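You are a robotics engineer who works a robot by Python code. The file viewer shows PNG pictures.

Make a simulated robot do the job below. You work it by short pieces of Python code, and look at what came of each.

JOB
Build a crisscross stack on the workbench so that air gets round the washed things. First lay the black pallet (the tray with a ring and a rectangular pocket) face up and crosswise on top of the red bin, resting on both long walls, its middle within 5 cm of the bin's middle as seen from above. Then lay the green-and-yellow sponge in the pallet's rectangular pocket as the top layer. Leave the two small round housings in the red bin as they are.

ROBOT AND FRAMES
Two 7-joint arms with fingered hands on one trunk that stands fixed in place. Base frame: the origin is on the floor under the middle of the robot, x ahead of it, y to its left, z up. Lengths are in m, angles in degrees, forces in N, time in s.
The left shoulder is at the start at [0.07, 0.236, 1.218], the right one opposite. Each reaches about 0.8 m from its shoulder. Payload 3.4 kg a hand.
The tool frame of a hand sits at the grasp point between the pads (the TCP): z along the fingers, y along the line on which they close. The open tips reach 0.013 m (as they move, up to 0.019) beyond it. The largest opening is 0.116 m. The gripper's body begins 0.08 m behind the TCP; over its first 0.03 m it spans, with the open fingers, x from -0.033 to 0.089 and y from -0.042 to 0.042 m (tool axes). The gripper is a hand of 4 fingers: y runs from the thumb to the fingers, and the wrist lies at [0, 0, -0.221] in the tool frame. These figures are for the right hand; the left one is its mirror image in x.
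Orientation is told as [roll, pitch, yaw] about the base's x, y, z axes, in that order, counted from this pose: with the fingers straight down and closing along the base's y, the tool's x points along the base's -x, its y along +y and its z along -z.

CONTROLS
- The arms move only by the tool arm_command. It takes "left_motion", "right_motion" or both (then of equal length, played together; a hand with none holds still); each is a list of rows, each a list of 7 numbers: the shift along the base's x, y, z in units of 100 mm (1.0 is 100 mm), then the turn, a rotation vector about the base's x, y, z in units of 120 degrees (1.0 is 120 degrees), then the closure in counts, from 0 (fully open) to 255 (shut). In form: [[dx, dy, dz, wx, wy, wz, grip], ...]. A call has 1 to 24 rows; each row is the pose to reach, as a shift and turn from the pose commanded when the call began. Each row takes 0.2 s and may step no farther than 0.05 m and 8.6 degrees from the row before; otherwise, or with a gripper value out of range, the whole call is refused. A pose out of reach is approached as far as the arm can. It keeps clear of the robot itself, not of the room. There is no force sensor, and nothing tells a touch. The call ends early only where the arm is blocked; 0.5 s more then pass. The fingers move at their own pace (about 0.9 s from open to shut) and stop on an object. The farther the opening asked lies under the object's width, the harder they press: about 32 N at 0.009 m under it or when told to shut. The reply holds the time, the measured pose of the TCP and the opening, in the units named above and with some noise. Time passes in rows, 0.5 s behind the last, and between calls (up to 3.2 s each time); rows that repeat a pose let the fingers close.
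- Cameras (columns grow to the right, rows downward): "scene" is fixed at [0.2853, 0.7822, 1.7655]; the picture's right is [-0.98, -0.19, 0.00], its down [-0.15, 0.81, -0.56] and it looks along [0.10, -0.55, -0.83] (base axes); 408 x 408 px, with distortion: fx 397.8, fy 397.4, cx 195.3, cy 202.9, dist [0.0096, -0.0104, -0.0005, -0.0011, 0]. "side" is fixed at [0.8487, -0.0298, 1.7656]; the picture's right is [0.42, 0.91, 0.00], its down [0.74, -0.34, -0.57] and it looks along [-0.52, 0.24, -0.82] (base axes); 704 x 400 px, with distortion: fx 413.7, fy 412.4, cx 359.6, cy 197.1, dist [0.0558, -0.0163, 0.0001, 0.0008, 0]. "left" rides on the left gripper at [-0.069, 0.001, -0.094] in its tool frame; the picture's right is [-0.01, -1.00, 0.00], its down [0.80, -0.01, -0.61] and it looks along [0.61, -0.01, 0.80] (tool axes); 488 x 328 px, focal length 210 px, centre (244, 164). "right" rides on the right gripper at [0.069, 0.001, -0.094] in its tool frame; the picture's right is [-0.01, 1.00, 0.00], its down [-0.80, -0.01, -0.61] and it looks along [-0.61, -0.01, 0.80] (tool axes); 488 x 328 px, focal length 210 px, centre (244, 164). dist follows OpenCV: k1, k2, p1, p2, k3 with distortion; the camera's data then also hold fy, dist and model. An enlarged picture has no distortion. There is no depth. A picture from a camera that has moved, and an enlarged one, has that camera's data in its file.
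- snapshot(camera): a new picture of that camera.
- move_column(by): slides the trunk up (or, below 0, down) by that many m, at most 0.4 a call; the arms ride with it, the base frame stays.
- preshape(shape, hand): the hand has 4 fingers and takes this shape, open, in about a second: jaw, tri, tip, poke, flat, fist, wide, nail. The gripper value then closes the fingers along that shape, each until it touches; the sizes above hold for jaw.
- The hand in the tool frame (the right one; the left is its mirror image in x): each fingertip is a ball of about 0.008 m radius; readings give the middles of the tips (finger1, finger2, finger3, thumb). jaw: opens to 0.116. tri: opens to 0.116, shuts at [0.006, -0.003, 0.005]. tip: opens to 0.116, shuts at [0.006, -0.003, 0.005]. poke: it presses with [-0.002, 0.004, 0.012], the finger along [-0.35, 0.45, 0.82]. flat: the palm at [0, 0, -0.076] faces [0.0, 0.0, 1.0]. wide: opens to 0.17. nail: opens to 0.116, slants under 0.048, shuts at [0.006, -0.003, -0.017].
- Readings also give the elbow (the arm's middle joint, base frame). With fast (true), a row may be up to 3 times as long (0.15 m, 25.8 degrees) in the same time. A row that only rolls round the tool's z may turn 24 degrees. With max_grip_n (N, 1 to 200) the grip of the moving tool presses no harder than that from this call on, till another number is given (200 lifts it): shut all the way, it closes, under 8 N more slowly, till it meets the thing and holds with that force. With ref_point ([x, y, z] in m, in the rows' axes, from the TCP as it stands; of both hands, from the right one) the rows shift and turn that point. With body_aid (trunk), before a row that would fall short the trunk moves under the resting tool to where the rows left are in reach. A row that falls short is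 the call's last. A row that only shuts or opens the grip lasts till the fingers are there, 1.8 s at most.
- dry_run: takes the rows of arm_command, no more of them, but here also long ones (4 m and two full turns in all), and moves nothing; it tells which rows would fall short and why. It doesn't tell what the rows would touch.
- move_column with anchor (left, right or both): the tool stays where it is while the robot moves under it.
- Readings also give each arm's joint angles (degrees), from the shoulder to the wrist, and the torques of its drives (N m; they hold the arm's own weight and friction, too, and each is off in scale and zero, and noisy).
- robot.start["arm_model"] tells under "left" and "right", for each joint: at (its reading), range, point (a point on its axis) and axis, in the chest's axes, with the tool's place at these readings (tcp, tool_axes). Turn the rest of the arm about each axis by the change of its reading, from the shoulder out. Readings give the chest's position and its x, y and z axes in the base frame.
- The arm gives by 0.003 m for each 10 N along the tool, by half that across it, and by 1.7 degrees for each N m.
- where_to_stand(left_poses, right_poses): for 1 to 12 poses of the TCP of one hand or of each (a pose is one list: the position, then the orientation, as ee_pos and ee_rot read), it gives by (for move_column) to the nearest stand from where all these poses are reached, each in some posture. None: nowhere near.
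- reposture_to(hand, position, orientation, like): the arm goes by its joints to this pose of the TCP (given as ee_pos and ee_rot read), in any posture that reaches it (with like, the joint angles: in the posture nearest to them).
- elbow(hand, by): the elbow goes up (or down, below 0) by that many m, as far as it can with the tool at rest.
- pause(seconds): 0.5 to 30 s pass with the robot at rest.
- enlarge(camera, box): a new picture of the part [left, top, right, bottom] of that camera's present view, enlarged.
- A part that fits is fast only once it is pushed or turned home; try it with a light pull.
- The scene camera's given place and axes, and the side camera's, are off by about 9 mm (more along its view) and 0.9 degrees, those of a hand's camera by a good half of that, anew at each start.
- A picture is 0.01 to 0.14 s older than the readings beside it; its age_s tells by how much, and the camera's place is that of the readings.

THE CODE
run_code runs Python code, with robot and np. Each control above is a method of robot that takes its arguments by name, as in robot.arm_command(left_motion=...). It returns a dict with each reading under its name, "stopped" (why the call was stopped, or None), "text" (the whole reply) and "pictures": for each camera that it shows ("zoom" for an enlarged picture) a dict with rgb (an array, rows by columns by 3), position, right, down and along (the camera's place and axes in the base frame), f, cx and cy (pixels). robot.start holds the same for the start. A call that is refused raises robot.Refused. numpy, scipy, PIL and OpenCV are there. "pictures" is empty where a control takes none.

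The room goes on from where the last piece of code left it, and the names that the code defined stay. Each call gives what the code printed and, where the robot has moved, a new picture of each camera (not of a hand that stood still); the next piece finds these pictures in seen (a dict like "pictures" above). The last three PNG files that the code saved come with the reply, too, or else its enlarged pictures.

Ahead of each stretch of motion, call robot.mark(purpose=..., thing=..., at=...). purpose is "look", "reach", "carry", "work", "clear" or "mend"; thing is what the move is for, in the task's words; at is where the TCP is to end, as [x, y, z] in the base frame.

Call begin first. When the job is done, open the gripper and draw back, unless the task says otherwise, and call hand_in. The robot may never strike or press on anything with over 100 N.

Request:
begin()

```text
The code runs in /workdir/runs/start0.
clock: 0.0
left_ee_pos: [0.2819, 0.4159, 1.1935]
left_ee_rot: [-0.1, 0.1, 0.0]
left_opening: 0.116
left_shape: jaw
left_fingertips: [[-0.0191, 0.0657, 0.0052], [0.0189, 0.066, 0.0053], [0.02, -0.0663, 0.0048], [-0.0187, -0.0662, 0.0045]]
left_joint angles: [49.6, 116.2, -20.2, 120.2, -58.0, 107.4, -70.5]
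left_joint torques: [3.1, 3.85, 5.71, -1.46, 0.02, -0.02, -0.02]
left_elbow: [0.0017, 0.4864, 1.3123]
right_ee_pos: [0.4748, 0.0136, 1.2586]
right_ee_rot: [-0.1, 0.1, -0.1]
right_opening: 0.1161
right_shape: jaw
right_fingertips: [[0.0192, 0.0657, 0.0052], [-0.0186, 0.0665, 0.0052], [-0.0188, -0.066, 0.0052], [0.0185, -0.0662, 0.0049]]
right_joint angles: [116.2, 0.6, -76.9, 54.2, 105.1, -115.2, -29.9]
right_joint torques: [11.32, 1.41, 4.86, -0.67, -0.04, -0.05, -0.04]
right_elbow: [0.3138, -0.2097, 1.3449]
trunk travel left (down, up): [-0.725, 0.215]
chest position: [0.0032, 0.0019, 1.2171]
chest axes: [[1.0, 0.0, -0.002], [0.0, 1.0, -0.0016], [0.002, 0.0016, 1.0]]
at 0 s; pictures: scene, right, left, side
```

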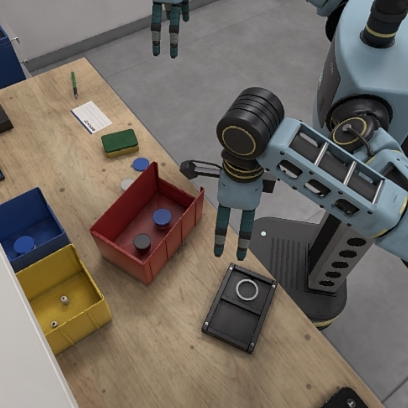

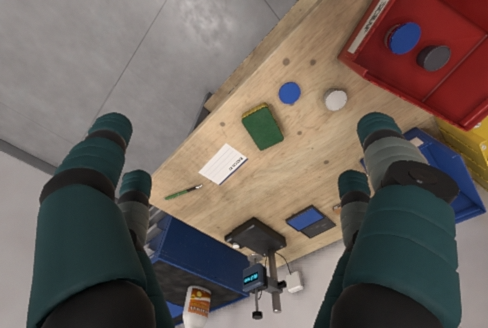

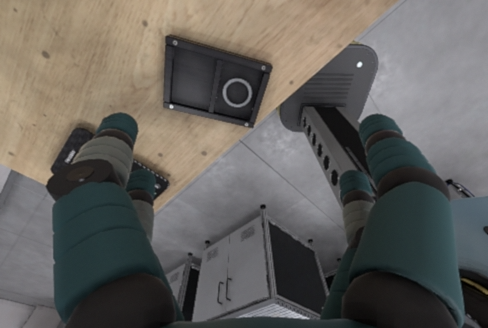

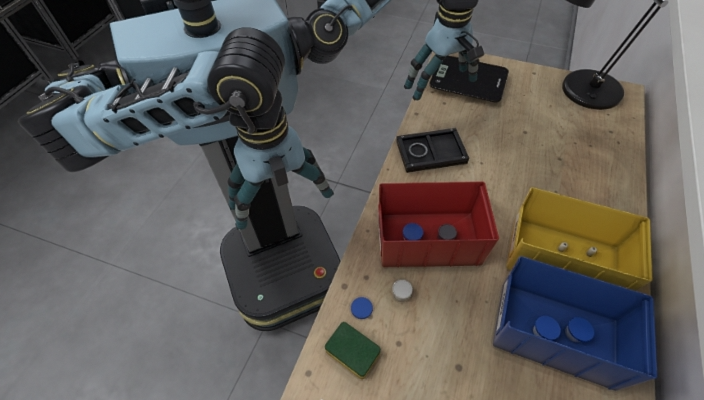

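```python
import numpy as np, cv2
from PIL import Image
print(robot.start.keys())
for k,p in robot.start['pictures'].items():
    print(k,{a:(b if a!='rgb' else b.shape) for a,b in p.items()})
print(robot.start['arm_model'])
Z={}
def zoom(name,cam,box):
    r=robot.enlarge(camera=cam,box=box)
    p=r['pictures']['zoom']; Z[name]=p
    print(name,{a:(b if a!='rgb' else b.shape) for a,b in p.items()})
    Image.fromarray(p['rgb']).save(name+'.png')
    return p
zoom('sc_pal','scene',[190,255,290,355])
zoom('sd_pal','side',[385,110,485,190])
zoom('l_pal','left',[150,20,290,140])
```

```text
dict_keys(['stopped', 'text', 'clock', 'left_ee_pos', 'left_ee_rot', 'left_opening', 'left_shape', 'left_fingertips', 'left_joint angles', 'left_joint torques', 'left_elbow', 'right_ee_pos', 'right_ee_rot', 'right_opening', 'right_shape', 'right_fingertips', 'right_joint angles', 'right_joint torques', 'right_elbow', 'trunk travel left (down, up)', 'chest position', 'chest axes', 'pictures', 'arm_model'])
scene {'position': array([0.2853, 0.7822, 1.7655]), 'right': array([-0.9826, -0.186 ,  0.    ]), 'down': array([-0.1541,  0.8142, -0.5598]), 'along': array([ 0.1041, -0.55  , -0.8286]), 'f': 397.8, 'cx': 195.3, 'cy': 202.9, 'fy': 397.4, 'dist': array([ 0.0096, -0.0104, -0.0005, -0.0011,  0.    ]), 'model': 'radial', 'age_s': 0.023, 'rgb': (408, 408, 3)}
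right {'position': array([0.4068, 0.0135, 1.3529]), 'right': array([ 0.0106,  0.9999, -0.0018]), 'down': array([ 0.7948, -0.0074,  0.6067]), 'along': array([ 0.6067, -0.0079, -0.7949]), 'f': 209.8, 'cx': 244.0, 'cy': 164.0, 'age_s': 0.027, 'rgb': (328, 488, 3)}
left {'position': array([0.3514, 0.4163, 1.29  ]), 'right': array([ 0.0082, -1.    ,  0.003 ]), 'down': array([-0.7933, -0.0047,  0.609 ]), 'along': array([-0.6089, -0.0073, -0.7933]), 'f': 209.8, 'cx': 244.0, 'cy': 164.0, 'age_s': 0.028, 'rgb': (328, 488, 3)}
side {'position': array([ 0.8487, -0.0298,  1.7656]), 'right': array([0.4208, 0.9072, 0.    ]), 'down': array([ 0.7428, -0.3446, -0.574 ]), 'along': array([-0.5207,  0.2415, -0.8189]), 'f': 413.7, 'cx': 359.6, 'cy': 197.1, 'fy': 412.4, 'dist': array([ 0.0558, -0.0163,  0.0001,  0.0008,  0.    ]), 'model': 'radial', 'age_s': 0.037, 'rgb': (400, 704, 3)}
{'left': {'at': [49.62, 116.23, -20.25, 120.15, -58.01, 107.42, -70.51], 'range': [[-66.0, 170.0], [-23.0, 147.0], [-147.0, 147.0], [2.0, 144.0], [-164.0, 164.0], [-115.0, 115.0], [-172.0, 172.0]], 'point': [[0.0676, 0.1672, 0.0005], [0.0676, 0.2341, 0.0006], [0.0399, 0.3077, 0.0242], [-0.0005, 0.4837, 0.0939], [0.0906, 0.4771, 0.1377], [0.2761, 0.4113, 0.2], [0.2762, 0.4114, 0.145]], 'axis': [[0.0, -1.0, -0.0016], [0.6463, -0.0012, 0.763], [0.3373, -0.8965, -0.2871], [0.4185, 0.416, -0.8074], [-0.8986, 0.3188, -0.3015], [0.3336, 0.9427, 0.0025], [-0.0029, -0.0016, 1.0]], 'slides': [False, False, False, False, False, False, False], 'tcp': [0.2767, 0.4117, -0.0215], 'tool_axes': [[-1.0, 0.0, -0.0029], [0.0, 1.0, 0.0016], [0.0029, 0.0016, -1.0]]}, 'right': {'at': [116.21, 0.57, -76.95, 54.16, 105.1, -115.18, -29.89], 'range': [[-66.0, 170.0], [-23.0, 147.0], [-147.0, 147.0], [2.0, 144.0], [-164.0, 164.0], [-115.0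, 115.0], [-172.0, 172.0]], 'point': [[0.0676, -0.1712, -0.0001], [0.0676, -0.2381, -0.0002], [0.1411, -0.2389, 0.0362], [0.3101, -0.2131, 0.1271], [0.3762, -0.1536, 0.1755], [0.4692, 0.0081, 0.2639], [0.4694, 0.0081, 0.2089]], 'axis': [[0.0, -1.0, -0.0016], [0.4435, 0.0015, -0.8963], [0.8962, -0.0106, 0.4434], [-0.434, -0.2272, 0.8718], [0.4506, 0.7832, 0.4284], [0.8663, -0.4996, 0.0022], [0.0036, 0.0018, -1.0]], 'slides': [False, False, False, False, False, False, False], 'tcp': [0.47, 0.0084, 0.0425], 'tool_axes': [[-1.0, 0.0015, -0.0036], [0.0015, 1.0, 0.0018], [0.0036, 0.0018, -1.0]]}}
sc_pal {'position': array([0.2853, 0.7822, 1.7655]), 'right': array([-0.9826, -0.186 ,  0.    ]), 'down': array([-0.1541,  0.8142, -0.5598]), 'along': array([ 0.1041, -0.55  , -0.8286]), 'f': 1623.1, 'cx': 21.5, 'cy': -213.0, 'age_s': 0.023, 'rgb': (408, 408, 3)}
sd_pal {'position': array([ 0.8487, -0.0298,  1.7656]), 'right': array([0.4208, 0.9072, 0.    ]), 'down': array([ 0.7428, -0.3446, -0.574 ]), 'along': array([-0.5207,  0.2415, -0.8189]), 'f': 2051.7, 'cx': -20.2, 'cy': 432.0, 'age_s': 0.037, 'rgb': (397, 704, 3)}
l_pal {'position': array([0.3514, 0.4163, 1.29  ]), 'right': array([ 0.0082, -1.    ,  0.003 ]), 'down': array([-0.7933, -0.0047,  0.609 ]), 'along': array([-0.6089, -0.0073, -0.7933]), 'f': 573.6, 'cx': 309.6, 'cy': 393.6, 'age_s': 0.028, 'rgb': (328, 488, 3)}
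at 0 s; pictures: sc_pal.png, sd_pal.png, l_pal.png
```

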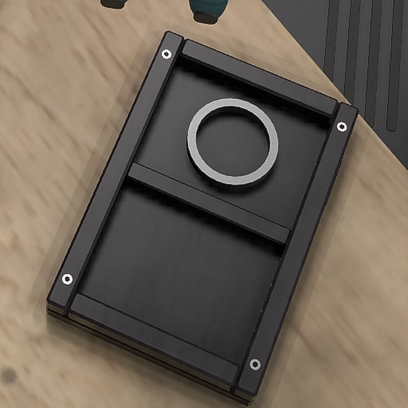

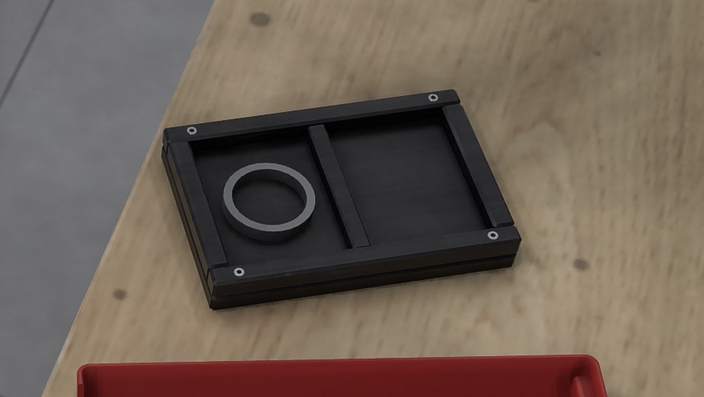

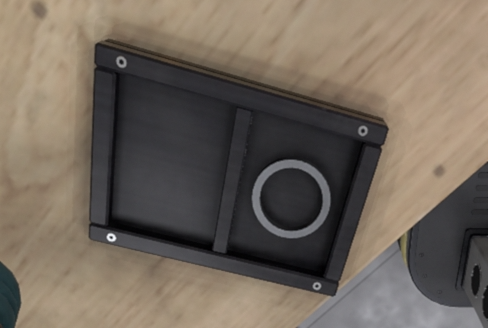

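```python
zoom('sc_bin','scene',[80,155,215,290])
zoom('sd_bin','side',[365,170,515,280])
zoom('r_bin','right',[328,0,488,140])
```

```text
sc_bin {'position': array([0.2853, 0.7822, 1.7655]), 'right': array([-0.9826, -0.186 ,  0.    ]), 'down': array([-0.1541,  0.8142, -0.5598]), 'along': array([ 0.1041, -0.55  , -0.8286]), 'f': 1201.7, 'cx': 348.0, 'cy': 144.6, 'age_s': 0.023, 'rgb': (408, 408, 3)}
sd_bin {'position': array([ 0.8487, -0.0298,  1.7656]), 'right': array([0.4208, 0.9072, 0.    ]), 'down': array([ 0.7428, -0.3446, -0.574 ]), 'along': array([-0.5207,  0.2415, -0.8189]), 'f': 1490.1, 'cx': 64.8, 'cy': 97.9, 'age_s': 0.037, 'rgb': (397, 704, 3)}
r_bin {'position': array([0.4068, 0.0135, 1.3529]), 'right': array([ 0.0106,  0.9999, -0.0018]), 'down': array([ 0.7948, -0.0074,  0.6067]), 'along': array([ 0.6067, -0.0079, -0.7949]), 'f': 491.6, 'cx': -83.7, 'cy': 384.2, 'age_s': 0.027, 'rgb': (328, 488, 3)}
at 0 s; pictures: sc_bin.png, sd_bin.png, r_bin.png
```

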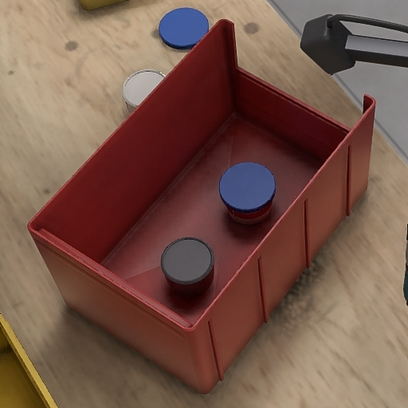

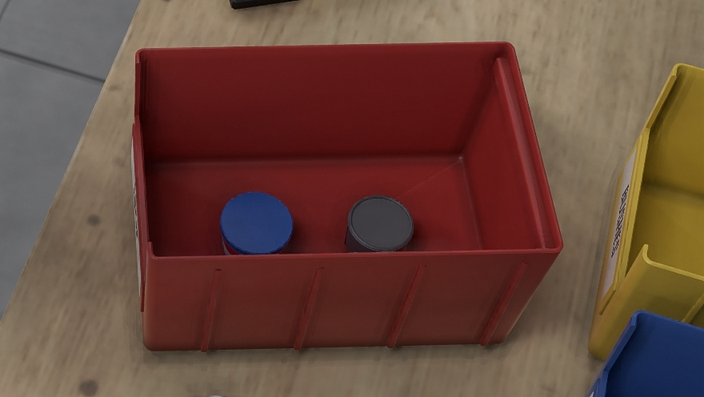

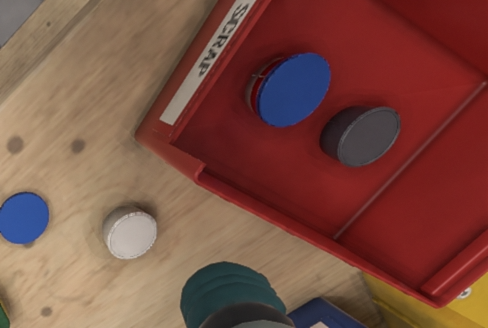

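```python
zoom('sc_sp','scene',[90,115,160,185])
zoom('sd_sp','side',[305,305,415,390])
zoom('r_sp','right',[225,75,315,160])
```

```text
sc_sp {'position': array([0.2853, 0.7822, 1.7655]), 'right': array([-0.9826, -0.186 ,  0.    ]), 'down': array([-0.1541,  0.8142, -0.5598]), 'along': array([ 0.1041, -0.55  , -0.8286]), 'f': 2317.0, 'cx': 612.6, 'cy': 512.0, 'age_s': 0.023, 'rgb': (408, 408, 3)}
sd_sp {'position': array([ 0.8487, -0.0298,  1.7656]), 'right': array([0.4208, 0.9072, 0.    ]), 'down': array([ 0.7428, -0.3446, -0.574 ]), 'along': array([-0.5207,  0.2415, -0.8189]), 'f': 1963.4, 'cx': 350.1, 'cy': -511.3, 'age_s': 0.037, 'rgb': (397, 704, 3)}
r_sp {'position': array([0.4068, 0.0135, 1.3529]), 'right': array([ 0.0106,  0.9999, -0.0018]), 'down': array([ 0.7948, -0.0074,  0.6067]), 'along': array([ 0.6067, -0.0079, -0.7949]), 'f': 809.7, 'cx': 143.7, 'cy': 343.4, 'age_s': 0.027, 'rgb': (328, 488, 3)}
at 0 s; pictures: sc_sp.png, sd_sp.png, r_sp.png
```

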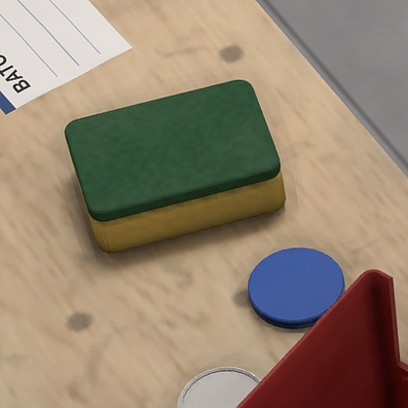

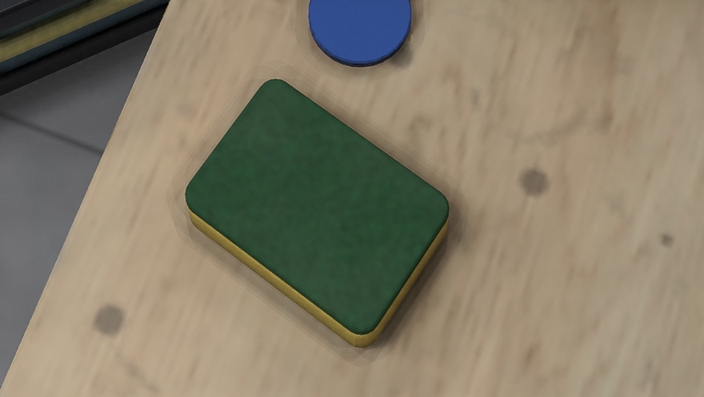

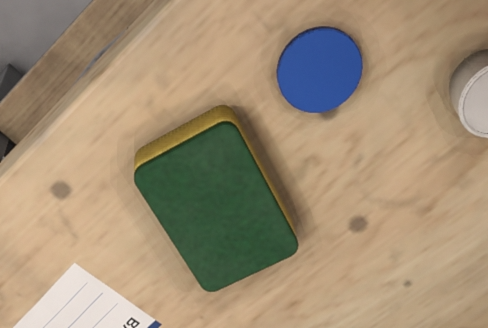

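```python
from scipy.spatial.transform import Rotation as Rot
from scipy.optimize import least_squares
np.set_printoptions(precision=4,suppress=True)
def ray(p,uv):
    x=(uv[0]-p['cx'])/p['f']; y=(uv[1]-p['cy'])/p.get('fy',p['f'])
    if 'dist' in p:
        x,y=cv2.undistortPoints(np.array([[[x,y]]],float),np.eye(3),np.array(p['dist']))[0,0]
    d=np.array(p['along'])+x*np.array(p['right'])+y*np.array(p['down'])
    return np.array(p['position']),d/np.linalg.norm(d)
def tri(obs):
    A=np.zeros((3,3));b=np.zeros(3);rs=[]
    for n,uv in obs:
        o,d=ray(Z[n],uv);M=np.eye(3)-np.outer(d,d);A+=M;b+=M@o;rs.append((o,M))
    X=np.linalg.solve(A,b)
    return X,[round(float(np.linalg.norm(M@(X-o))),4) for o,M in rs]
OBS={
'A':[('sc_pal',(166,54)),('sd_pal',(239,272)),('l_pal',(363,131))],
'B':[('sc_pal',(342,127)),('sd_pal',(192,130)),('l_pal',(317,286))],
'C':[('sc_pal',(255,364)),('sd_pal',(433,97)),('l_pal',(111,237))],
'D':[('sc_pal',(67,279)),('sd_pal',(493,235)),('l_pal',(121,62))],
'k1':[('sc_sp',(232,53)),('sd_sp',(108,319)),('r_sp',(61,189))],
'k2':[('sc_sp',(79,321)),('sd_sp',(534,182)),('r_sp',(358,224))],
'k3':[('sc_pal',(8,376)),('sd_pal',(581,264)),('l_pal',(39,9))],
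'k4':[('sd_pal',(120,295)),('l_pal',(439,171))],
'disc':[('sc_sp',(296,285)),('sd_sp',(360,15)),('r_sp',(319,69))],
'hb':[('sc_bin',(248,185)),('sd_bin',(257,222)),('r_bin',(295,89))],
'hg':[('sc_bin',(187,260)),('sd_bin',(381,223)),('r_bin',(368,137))],
'b_fr':[('sc_bin',(224,20)),('sd_bin',(152,256)),('r_bin',(198,181))],
'b_br':[('sc_bin',(30,226)),('sd_bin',(560,250)),('r_bin',(437,303))],
'b_bl':[('sc_bin',(193,331)),('sd_bin',(511,44))],
'b_fl':[('sc_bin',(373,103)),('sd_bin',(138,50))],
'sp':[('sc_sp',(173,145)),('sd_sp',(317,207)),('r_sp',(217,206))],
}
for k,o in OBS.items(): print(k,*tri(o))
```

```text
A [0.2741 0.3855 0.9241] [0.0035, 0.0033, 0.0067]
B [0.1742 0.4112 0.9267] [0.0031, 0.0037, 0.0067]
C [0.2077 0.5469 0.925 ] [0.0023, 0.0041, 0.0063]
D [0.3079 0.5221 0.9221] [0.0026, 0.0037, 0.0059]
k1 [ 0.6386 -0.0417  0.8962] [0.0049, 0.002, 0.0037]
k2 [0.663  0.1455 0.8972] [0.0028, 0.0013, 0.0025]
k3 [0.3303 0.5703 0.8975] [0.0026, 0.0037, 0.0055]
k4 [0.2419 0.3312 0.8984] [0.0049, 0.0049]
disc [0.5644 0.1079 0.9008] [0.0039, 0.0011, 0.0042]
hb [0.4598 0.2869 0.9367] [0.0022, 0.0021, 0.0039]
hg [0.4923 0.3609 0.9324] [0.0016, 0.002, 0.0032]
b_fr [0.497  0.1899 1.0243] [0.0014, 0.0022, 0.0021]
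b_br [0.5883 0.401  1.0219] [0.0011, 0.0018, 0.0021]
b_bl [0.4547 0.4587 1.0224] [0.0017, 0.0017]
b_fl [0.3652 0.2467 1.0234] [0.0023, 0.0023]
sp [0.6386 0.0526 0.9234] [0.0048, 0.0007, 0.0052]
at 0 s; pictures: none, as the robot has not moved
```

```python
R0=np.diag([-1.,1,-1])
def Rtool(rpy): return Rot.from_euler('xyz',rpy,degrees=True).as_matrix()@R0
def proj(p,X):
    X=np.atleast_2d(X)-np.array(p['position'])
    c=np.stack([X@np.array(p['right']),X@np.array(p['down']),X@np.array(p['along'])],1)
    if 'dist' in p:
        K=np.array([[p['f'],0,p['cx']],[0,p['fy'],p['cy']],[0,0,1]])
        return cv2.projectPoints(c,np.zeros(3),np.zeros(3),K,np.array(p['dist']))[0][:,0]
    return np.stack([p['cx']+p['f']*c[:,0]/c[:,2],p['cy']+p['f']*c[:,1]/c[:,2]],1)
def tips(r,h): return np.array(r[h+'_ee_pos'])+np.array(r[h+'_fingertips'])@Rtool(r[h+'_ee_rot']).T
S=robot.start
def draw(p,pts,scale=2,col=(255,0,255),rad=0.008):
    im=cv2.resize(p['rgb'],None,fx=scale,fy=scale,interpolation=cv2.INTER_CUBIC)
    for i,X in enumerate(pts):
        uv=proj(p,X)[0]; d=np.linalg.norm(X-p['position'])
        c=tuple(int(round(v)) for v in (uv+.5)*scale-.5)
        cv2.circle(im,c,max(2,int(rad*p['f']/d*scale)),col,1,cv2.LINE_AA)
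        cv2.putText(im,str(i),c,0,.4,(255,255,0))
    return im
zoom('sc_L','scene',[200,200,270,270]); zoom('sc_R','scene',[135,0,205,70])
zoom('sd_L','side',[390,35,500,105]); zoom('sd_R','side',[215,155,345,240])
a=np.hstack([draw(Z['sc_L'],tips(S,'left')),draw(Z['sc_R'],tips(S,'right'))])
Image.fromarray(a).save('t1.png')
Image.fromarray(draw(Z['sd_L'],tips(S,'left'))).save('t2.png')
Image.fromarray(draw(Z['sd_R'],tips(S,'right'))).save('t3.png')
```

```text
sc_L {'position': array([0.2853, 0.7822, 1.7655]), 'right': array([-0.9826, -0.186 ,  0.    ]), 'down': array([-0.1541,  0.8142, -0.5598]), 'along': array([ 0.1041, -0.55  , -0.8286]), 'f': 2314.2, 'cx': -27.2, 'cy': 17.0, 'age_s': 0.023, 'rgb': (408, 408, 3)}
sc_R {'position': array([0.2853, 0.7822, 1.7655]), 'right': array([-0.9826, -0.186 ,  0.    ]), 'down': array([-0.1541,  0.8142, -0.5598]), 'along': array([ 0.1041, -0.55  , -0.8286]), 'f': 2319.8, 'cx': 350.7, 'cy': 1181.8, 'age_s': 0.023, 'rgb': (408, 408, 3)}
sd_L {'position': array([ 0.8487, -0.0298,  1.7656]), 'right': array([0.4208, 0.9072, 0.    ]), 'down': array([ 0.7428, -0.3446, -0.574 ]), 'along': array([-0.5207,  0.2415, -0.8189]), 'f': 2354.7, 'cx': -129.5, 'cy': 917.7, 'age_s': 0.037, 'rgb': (397, 704, 3)}
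sd_R {'position': array([ 0.8487, -0.0298,  1.7656]), 'right': array([0.4208, 0.9072, 0.    ]), 'down': array([ 0.7428, -0.3446, -0.574 ]), 'along': array([-0.5207,  0.2415, -0.8189]), 'f': 1927.6, 'cx': 720.9, 'cy': 196.4, 'age_s': 0.037, 'rgb': (397, 704, 3)}
at 0 s; pictures: t1.png, t2.png, t3.png
```

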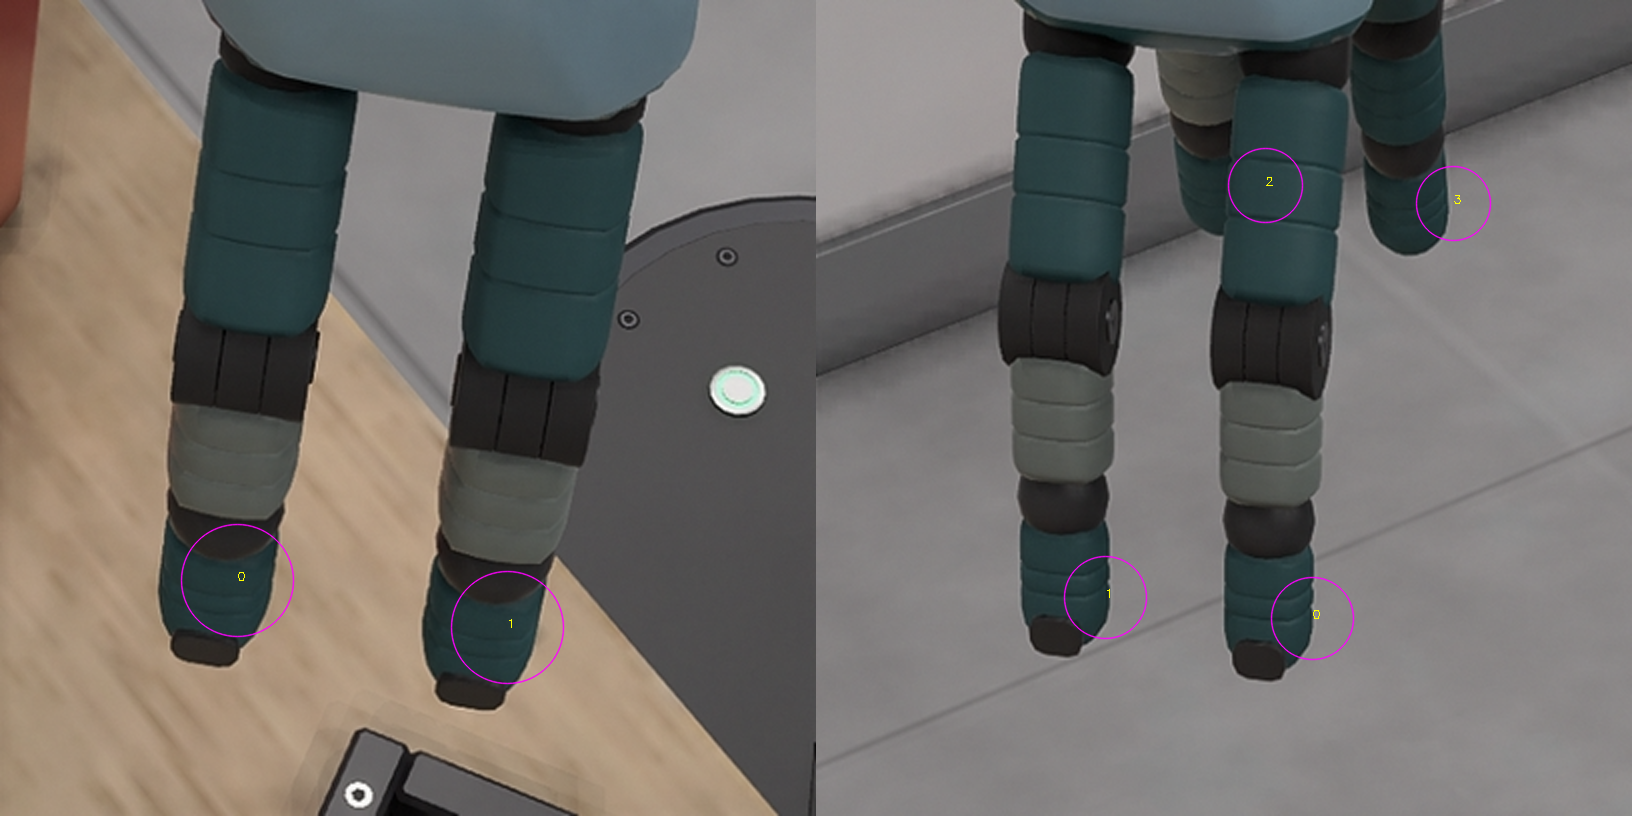

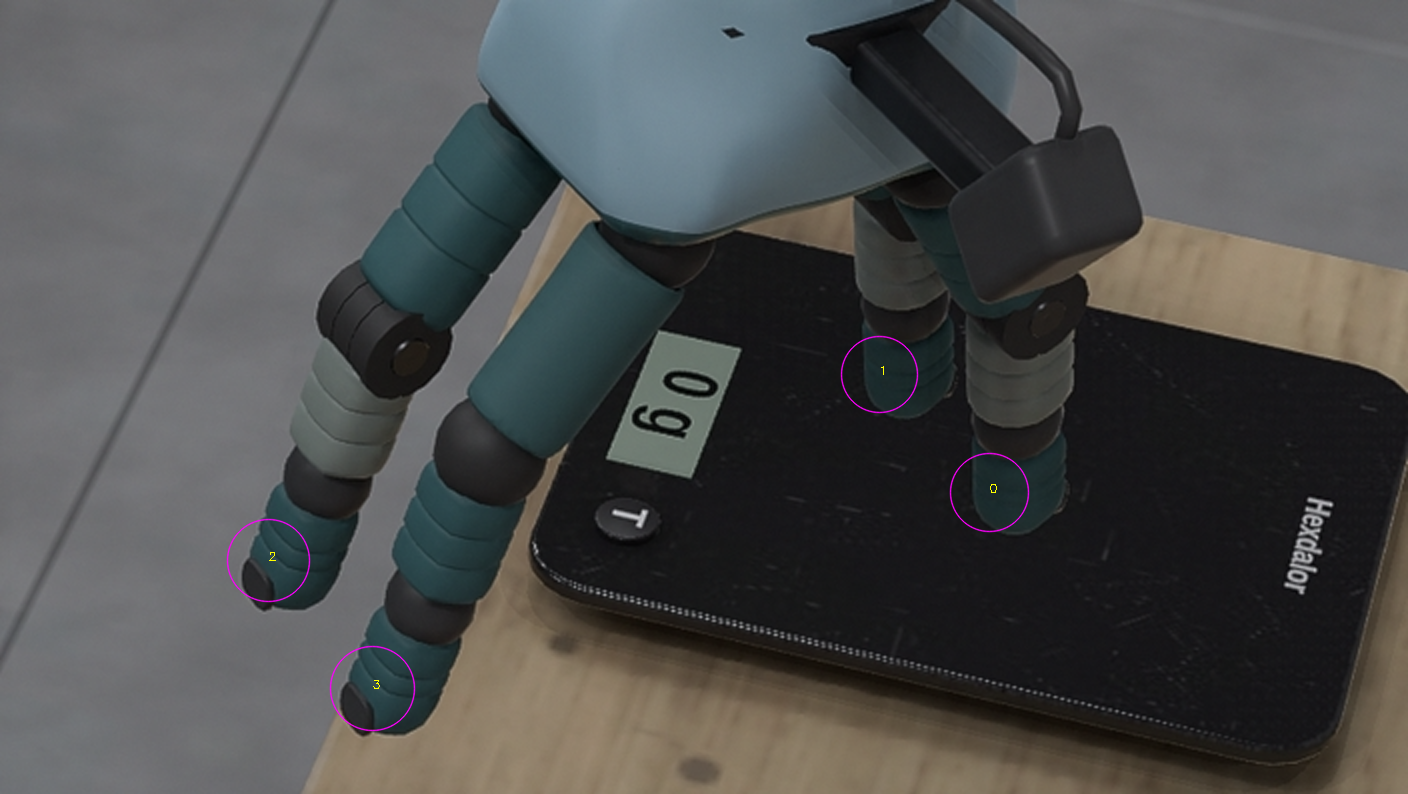

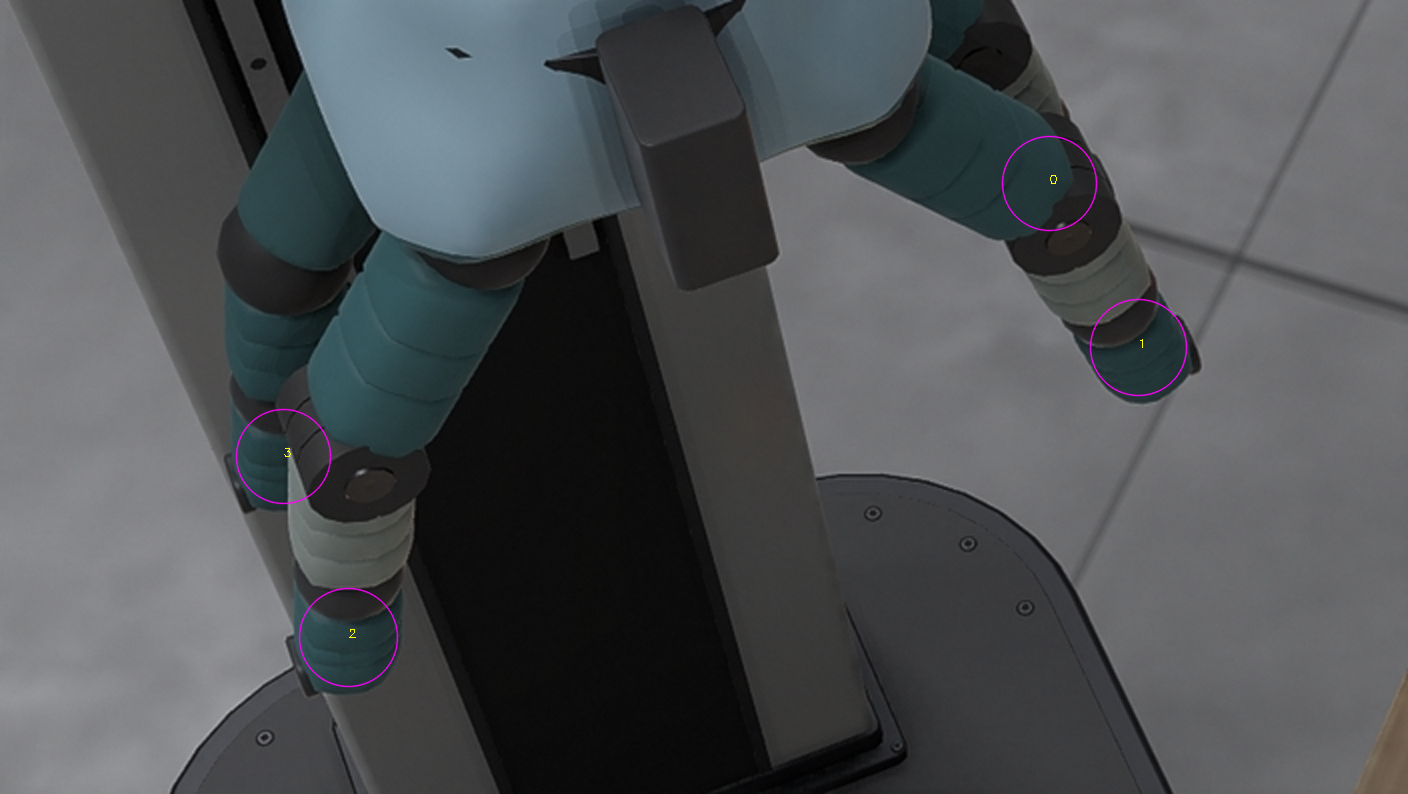

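```python
CAM={'sc':0,'sd':1,'l':2,'r':3}
def camof(n): return n.split('_')[0]
KN=[]
tl,tr=tips(S,'left'),tips(S,'right')
for n,X,uv in [('sc_L',tl[0],(213,603)),('sc_L',tl[1],(478,648)),('sc_R',tr[1],(248,610)),('sc_R',tr[0],(451,633)),('sc_R',tr[3],(590,216)),
  ('sd_L',tl[2],(298,567)),('sd_L',tl[3],(399,692)),('sd_L',tl[1],(906,378)),('sd_L',tl[0],(1016,493)),('sd_R',tr[2],(346,643)),('sd_R',tr[1],(1141,353))]:
    KN.append((n,X,np.array(uv)/2))
def corr(p,c):
    # c: shift and turn in the camera's own axes
    M=np.stack([p['right'],p['down'],p['along']],1); U,_,Vt=np.linalg.svd(M); M=U@Vt
    M2=M@Rot.from_rotvec(c[3:]).as_matrix()
    q=dict(p); q['position']=np.array(p['position'])+M@c[:3]; q['right'],q['down'],q['along']=M2.T
    return q
def BA(OBS,KN,flat=(),verbose=True):
    names=list(OBS); X0=np.array([tri(OBS[k])[0] for k in names])
    def res(v):
        C=v[:24].reshape(4,6); X=v[24:].reshape(-1,3); r=[]
        for i in range(4):
            s=1 if i<2 else .55
            r+=list(C[i,:3]/(np.array([.004,.004,.008])*s))+list(C[i,3:]/(np.radians(.55)*s))
        Q={n:corr(p,C[CAM[camof(n)]]) for n,p in Z.items()}
        for k,x in zip(names,X):
            for n,uv in OBS[k]:
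                sg=2.5 if (k.startswith('b_') or k.startswith('h') or k=='sp') else 1.3
                r+=list((proj(Q[n],x)[0]-uv)/sg)
        for n,x,uv in KN: r+=list((proj(Q[n],x)[0]-uv)/4)
        for g in flat:
            z=np.array([X[names.index(k),2] for k in g]); r+=list((z-z.mean())/.0007)
        return np.array(r)
    s=least_squares(res,np.r_[np.zeros(24),X0.ravel()],x_scale=.01)
    C=s.x[:24].reshape(4,6); X=dict(zip(names,s.x[24:].reshape(-1,3)))
    cov=np.linalg.inv(s.jac.T@s.jac); sd=np.sqrt(np.diag(cov))[24:].reshape(-1,3)
    if verbose:
        print('cost',2*s.cost,len(s.fun)-len(s.x)); print(np.c_[C[:,:3]*1000,np.degrees(C[:,3:])])
        for k,e in zip(names,sd): print(k,X[k],e)
    return C,X
FL=[('A','B','C','D'),('k1','k2','k3','k4'),('b_fr','b_br','b_bl','b_fl')]
C,P=BA(OBS,KN,FL)
def cz(n): return corr(Z[n],C[CAM[camof(n)]])
def onz(n,uv,z):
    o,d=ray(cz(n) if isinstance(n,str) else n,uv); return o+d*(z-o[2])/d[2]
def tri2(obs):
    A=np.zeros((3,3));b=np.zeros(3);rs=[]
    for n,uv in obs:
        o,d=ray(cz(n),uv);M=np.eye(3)-np.outer(d,d);A+=M;b+=M@o;rs.append((o,M))
    X=np.linalg.solve(A,b)
    return X,[round(float(np.linalg.norm(M@(X-o))),4) for o,M in rs]
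```

```text
cost 29.0494830233559 76
[[-1.0837 -4.7986  0.4536 -0.1334  0.4749  0.2409]
 [-0.4652  2.729   8.5836  0.3817 -0.1819 -0.0615]
 [-0.4441 -2.2903  0.6424  0.2596  0.0033 -0.0085]
 [-1.2395 -0.583   1.2978 -0.0707  0.0024 -0.249 ]]
A [0.2718 0.3838 0.9255] [0.0012 0.001  0.0019]
B [0.1712 0.4095 0.9255] [0.0014 0.0011 0.0019]
C [0.2056 0.5447 0.9256] [0.0013 0.0012 0.002 ]
D [0.3061 0.5192 0.9255] [0.0011 0.0012 0.0019]
k1 [ 0.6319 -0.0417  0.9022] [0.0014 0.0014 0.0021]
k2 [0.6563 0.1429 0.9022] [0.0013 0.0011 0.002 ]
k3 [0.3285 0.5668 0.9019] [0.0012 0.0013 0.002 ]
k4 [0.2426 0.3299 0.9019] [0.0015 0.0011 0.002 ]
disc [0.5592 0.1058 0.9053] [0.0012 0.0011 0.0019]
hb [0.4557 0.2833 0.9388] [0.0014 0.0014 0.0025]
hg [0.4881 0.3565 0.9347] [0.0014 0.0015 0.0025]
b_fr [0.4931 0.1867 1.0253] [0.0013 0.0012 0.0015]
b_br [0.5839 0.3956 1.0248] [0.0013 0.0014 0.0015]
b_bl [0.45   0.4546 1.0249] [0.0014 0.0015 0.0016]
b_fl [0.3597 0.2439 1.025 ] [0.0016 0.0015 0.0016]
sp [0.6327 0.0512 0.9288] [0.0014 0.0013 0.0023]
at 0 s; pictures: none, as the robot has not moved
```

```python
def ortho(p,c,ang,z,w=.24,h=.18,res=.0003,grid=.01,gain=1.0):
    u=np.array([np.cos(ang),np.sin(ang),0]);v=np.array([-np.sin(ang),np.cos(ang),0])
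    nx,ny=int(w/res),int(h/res)
    a,b=np.meshgrid((np.arange(nx)-nx/2)*res,-(np.arange(ny)-ny/2)*res)
    X=np.array([c[0],c[1],z])+a.reshape(-1,1)*u+b.reshape(-1,1)*v
    uv=proj(p,X).astype(np.float32)
    im=cv2.remap(p['rgb'],uv[:,0].reshape(ny,nx),uv[:,1].reshape(ny,nx),cv2.INTER_CUBIC)
    im=(255*(im/255.)**(1/gain)).astype(np.uint8)
    for k in range(-30,31):
        x=int(round(nx/2+k*grid/res));y=int(round(ny/2+k*grid/res))
        L=14 if k%5==0 else 6
        cv2.line(im,(x,0),(x,L),(255,255,0));cv2.line(im,(0,y),(L,y),(255,255,0))
    cv2.drawMarker(im,(nx//2,ny//2),(255,0,255),cv2.MARKER_CROSS,12)
    return im
pc=(P['A']+P['B']+P['C']+P['D'])/4
d=(P['C']+P['D']-P['A']-P['B']); pang=np.arctan2(d[1],d[0])
print('pallet',pc,np.degrees(pang),np.linalg.norm(d)/2,np.linalg.norm(P['A']-P['B']))
bc=(P['b_fr']+P['b_br']+P['b_bl']+P['b_fl'])/4
d=P['b_br']+P['b_bl']-P['b_fr']-P['b_fl']; bang=np.arctan2(d[1],d[0])
print('bin',bc,np.degrees(bang),np.linalg.norm(d)/2,np.linalg.norm(P['b_fr']-P['b_fl']),np.linalg.norm(P['b_br']-P['b_bl']))
Image.fromarray(np.vstack([np.hstack([ortho(cz(n),pc,pang,.925,.21,.15,gain=1.6) for n in ('sc_pal','sd_pal')]),np.hstack([ortho(cz('l_pal'),pc,pang,.925,.21,.15,gain=1.6),ortho(cz('sd_pal'),pc,pang,.902,.21,.15,gain=1.6)])])).save('t1.png')
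Image.fromarray(np.hstack([ortho(cz(n),bc,bang,1.025,.28,.2,res=.0004) for n in ('sc_bin','sd_bin')])).save('t2.png')
e=onz('sd_sp',(440,195),.929)-onz('sd_sp',(287,83),.929); sang=np.arctan2(e[1],e[0]); print(np.degrees(sang))
Image.fromarray(np.hstack([ortho(cz(n),P['sp'],sang,.929,.12,.12,res=.00025) for n in ('sc_sp','sd_sp','r_sp')])).save('t3.png')
```

```text
pallet [0.2387 0.4643 0.9255] 75.7287772509245 0.139583101671796 0.10387434361132433
bin [0.4717 0.3202 1.025 ] 66.6653480694806 0.2285233005001653 0.14519131746631592 0.14633331813261694
29.151998723230335
at 0 s; pictures: t1.png, t2.png, t3.png
```

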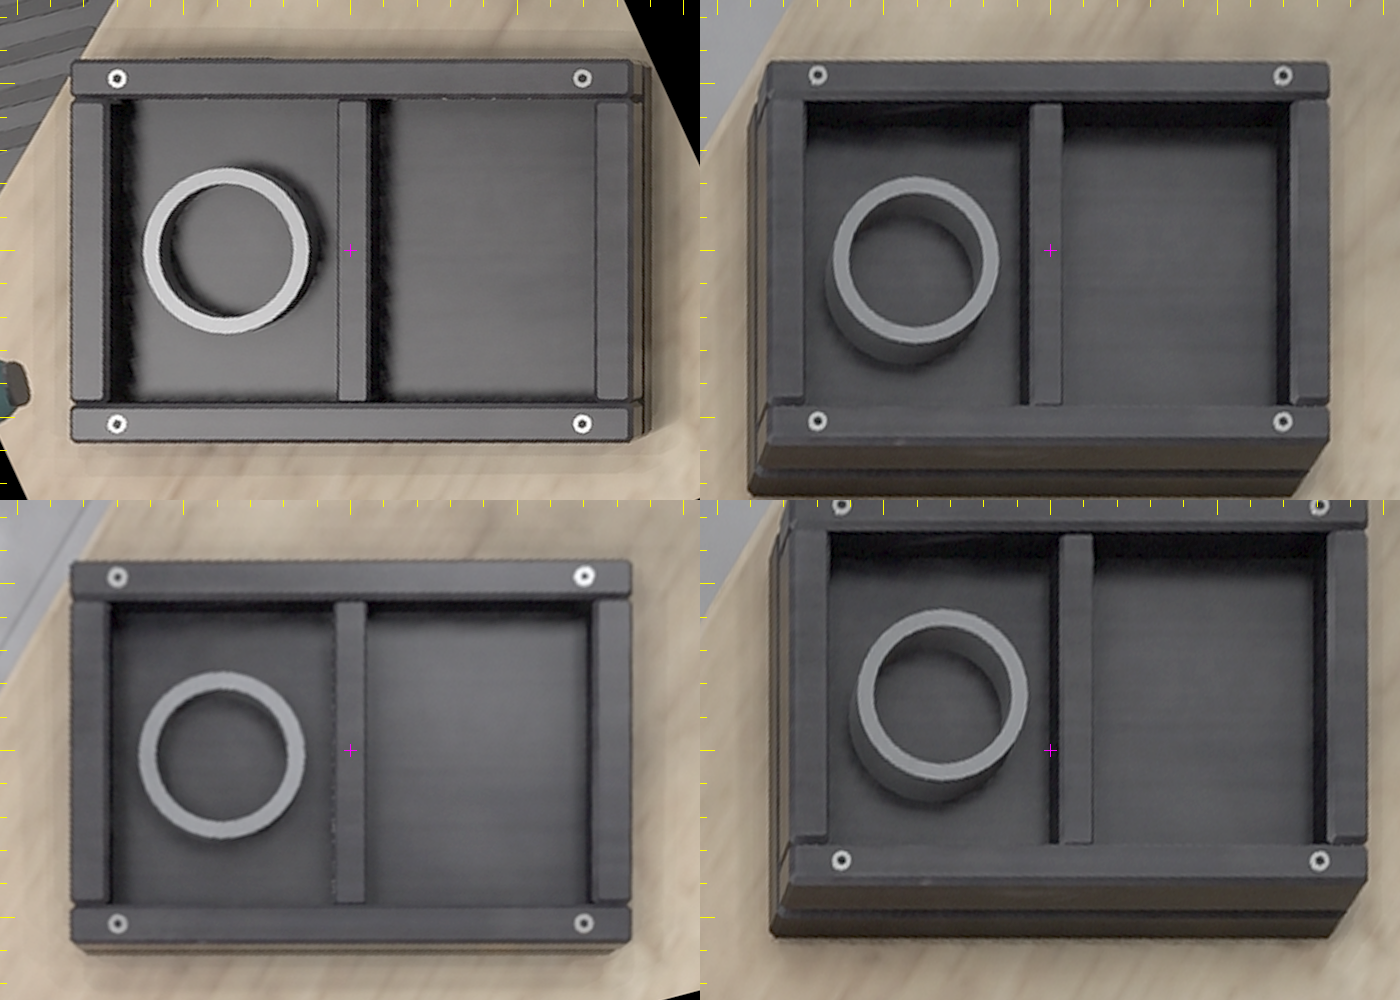

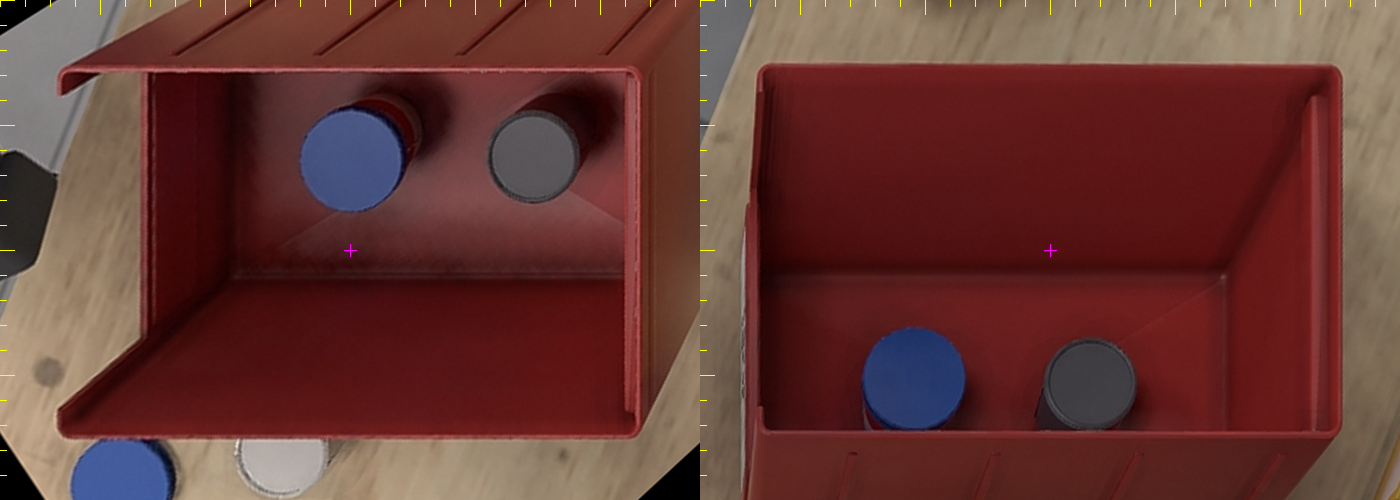

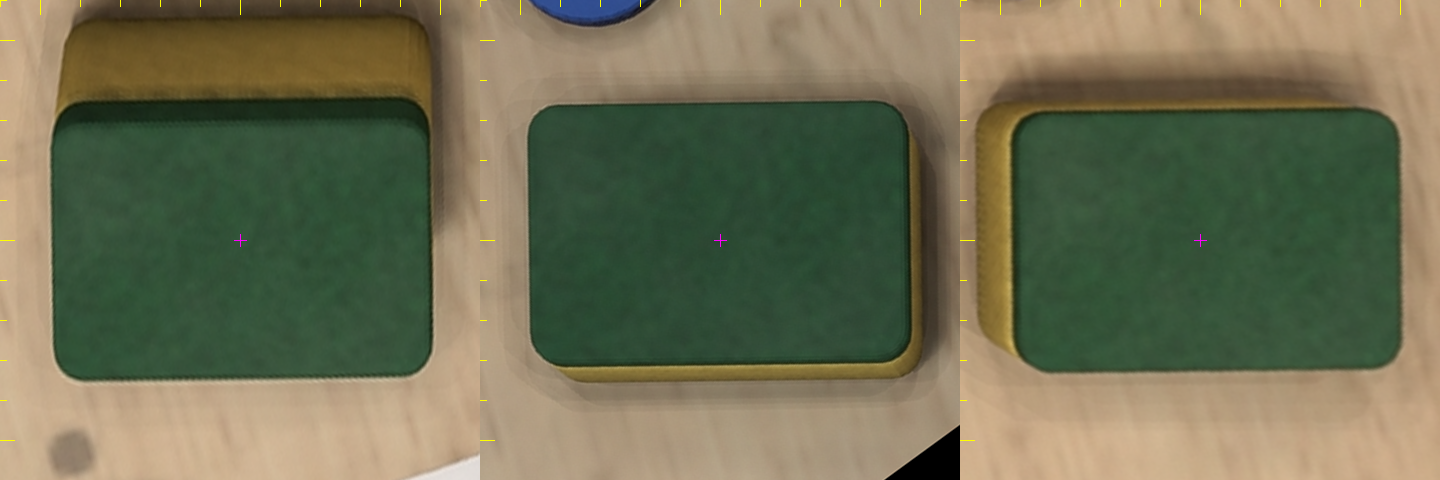

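```python
def onplane(p,uv,X,n):
    o,d=ray(p,uv); return o+d*((X-o)@n)/(d@n)
Rl=Rtool(S['left_ee_rot']); pl=np.array(S['left_ee_pos'])
for uv in [(399,692),(430,606),(490,452),(650,240)]:
    X=onplane(cz('sd_L'),np.array(uv)/2,tl[3],Rl[:,0]); print('thumb',Rl.T@(X-pl))
for uv in [(298,567),(327,482),(385,330)]:
    X=onplane(cz('sd_L'),np.array(uv)/2,tl[2],Rl[:,0]); print('f3',Rl.T@(X-pl))
cur={'left':(np.array([0.2819,0.4159,1.1935]),Rtool([0,0,0])),'right':(np.array(S['right_ee_pos']),Rtool([0,0,0]))}
def row(h,p,R,g):
    p0,Rr=cur[h]
    return [*((np.array(p)-p0)*10),*(Rot.from_matrix(R@Rr.T).as_rotvec(degrees=True)/120),g]
def Ryaw(y,t=0):
    # yaw, and a lean t about the closing axis (fingers toward the yaw direction)
    return Rot.from_euler('z',y,degrees=True).as_matrix()@Rot.from_euler('y',-t,degrees=True).as_matrix()@R0
yp=np.degrees(pang); yb=np.degrees(bang)-90
way=[([pc[0],pc[1],1.0],Ryaw(yp)),([pc[0],pc[1],.92],Ryaw(yp)),([pc[0],pc[1],1.08],Ryaw(yp)),([bc[0],bc[1],1.09],Ryaw(yb)),([bc[0],bc[1],1.043],Ryaw(yb)),([bc[0],bc[1],1.12],Ryaw(yb))]
r=robot.dry_run(left_motion=[[float(v) for v in row('left',p,R,0)] for p,R in way]); print(r['text'])
for t in (0,6,10,14):
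    print(t,robot.where_to_stand(left_poses=[[0.6327,0.0512,0.93,*Rot.from_matrix(Ryaw(29.7,t)@R0.T).as_euler('xyz',degrees=True)]])['text'])
```

```text
thumb [-0.0187 -0.0655  0.0043]
thumb [-0.0187 -0.0617 -0.0137]
thumb [-0.0187 -0.0541 -0.0443]
thumb [-0.0187 -0.0287 -0.079 ]
f3 [ 0.02   -0.0648  0.0057]
f3 [ 0.02   -0.0608 -0.0122]
f3 [ 0.02   -0.0527 -0.0423]
every row is in reach
left fingertips at the last pose, as now bent (base frame): [[0.513, 0.372, 1.116], [0.479, 0.387, 1.116], [0.426, 0.266, 1.117], [0.461, 0.251, 1.117]]
0 by: None
6 by: None
10 by: None
14 by: None
at 0 s; pictures: scene, side
```

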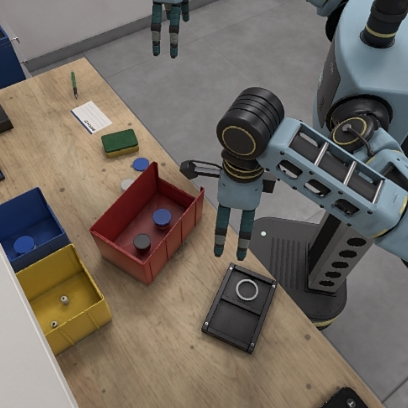

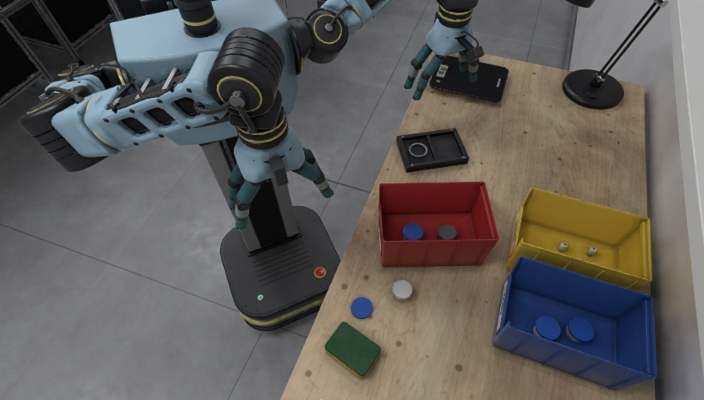

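```python
def F(rows): return [[float(v) for v in r] for r in rows]
spc=np.array([0.6327,0.0512,0.93])
for t in (0,6,10,14,20):
    L=[row('left',[.47,.3,1.15],Ryaw(0),0),row('left',spc+[-.03,0,.12],Ryaw(29.7,t),0),row('left',spc,Ryaw(29.7,t),0)]
    Rr=[row('right',[.35,-.25,1.2],Ryaw(0),0)]*3
    r=robot.dry_run(left_motion=F(L),right_motion=F(Rr)); print('L',t,r['text'],'\n')
for t in (14,20,25):
    r=robot.dry_run(right_motion=F([row('right',spc+[-.03,0,.12],Ryaw(29.7,t),0),row('right',spc,Ryaw(29.7,t),0)])); print('R',t,r['text'],'\n')
```

```text
L 0 left hand would fall short: row 2, 3 (row 2: joint 1, 2 at its end (1 is at the shoulder); short by 0.148 m and 15.0 degrees; no clear posture reaches the last pose from here; it does with the tool turned by [-4.0, -14.0, 0.0] degrees about the base axes; with body_aid the robot looks for a place from which the rows are in reach)
left fingertips at the last pose, as now bent (base frame): [[0.615, 0.116, 0.926], [0.582, 0.098, 0.926], [0.647, -0.017, 0.927], [0.68, 0.002, 0.927]]
right fingertips at the last pose, as now bent (base frame): [[0.33, -0.186, 1.196], [0.368, -0.186, 1.196], [0.368, -0.318, 1.196], [0.33, -0.318, 1.196]] 

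L 6 left hand would fall short: row 2, 3 (row 2: joint 1, 2 at its end (1 is at the shoulder); short by 0.142 m and 14.0 degrees; another posture of the arm reaches the last pose; with body_aid the robot looks for a place from which the rows are in reach)
left fingertips at the last pose, as now bent (base frame): [[0.615, 0.117, 0.929], [0.582, 0.098, 0.925], [0.648, -0.017, 0.925], [0.68, 0.002, 0.929]]
right fingertips at the last pose, as now bent (base frame): [[0.33, -0.186, 1.196], [0.368, -0.186, 1.196], [0.368, -0.318, 1.196], [0.33, -0.318, 1.196]] 

L 10 left hand would fall short: row 2, 3 (row 2: joint 1, 2 at its end (1 is at the shoulder); short by 0.137 m and 14.0 degrees; another posture of the arm reaches the last pose; with body_aid the robot looks for a place from which the rows are in reach)
left fingertips at the last pose, as now bent (base frame): [[0.615, 0.117, 0.93], [0.583, 0.098, 0.923], [0.648, -0.016, 0.923], [0.681, 0.002, 0.93]]
right fingertips at the last pose, as now bent (base frame): [[0.33, -0.186, 1.196], [0.368, -0.186, 1.196], [0.368, -0.318, 1.196], [0.33, -0.318, 1.196]] 

L 14 left hand would fall short: row 2, 3 (row 2: joint 1, 2 at its end (1 is at the shoulder); short by 0.133 m and 15.0 degrees; another posture of the arm reaches the last pose; with body_aid the robot looks for a place from which the rows are in reach)
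left fingertips at the last pose, as now bent (base frame): [[0.615, 0.117, 0.931], [0.583, 0.098, 0.922], [0.649, -0.016, 0.922], [0.681, 0.002, 0.931]]
right fingertips at the last pose, as now bent (base frame): [[0.33, -0.186, 1.196], [0.368, -0.186, 1.196], [0.368, -0.318, 1.196], [0.33, -0.318, 1.196]] 

L 20 left hand would fall short: row 2, 3 (row 2: joint 1, 2 at its end (1 is at the shoulder); short by 0.127 m and 15.0 degrees; another posture of the arm reaches the last pose; with body_aid the robot looks for a place from which the rows are in reach)
left fingertips at the last pose, as now bent (base frame): [[0.615, 0.117, 0.933], [0.584, 0.099, 0.92], [0.65, -0.016, 0.92], [0.681, 0.002, 0.933]]
right fingertips at the last pose, as now bent (base frame): [[0.33, -0.186, 1.196], [0.368, -0.186, 1.196], [0.368, -0.318, 1.196], [0.33, -0.318, 1.196]] 

R 14 every row is in reach
right fingertips at the last pose, as now bent (base frame): [[0.584, 0.098, 0.921], [0.616, 0.116, 0.93], [0.681, 0.001, 0.93], [0.649, -0.017, 0.921]] 

R 20 every row is in reach
right fingertips at the last pose, as now bent (base frame): [[0.585, 0.098, 0.919], [0.616, 0.116, 0.932], [0.681, 0.001, 0.932], [0.65, -0.017, 0.919]] 

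R 25 every row is in reach
right fingertips at the last pose, as now bent (base frame): [[0.586, 0.099, 0.918], [0.616, 0.116, 0.934], [0.681, 0.001, 0.934], [0.651, -0.016, 0.918]]
at 0 s; pictures: scene, side
```

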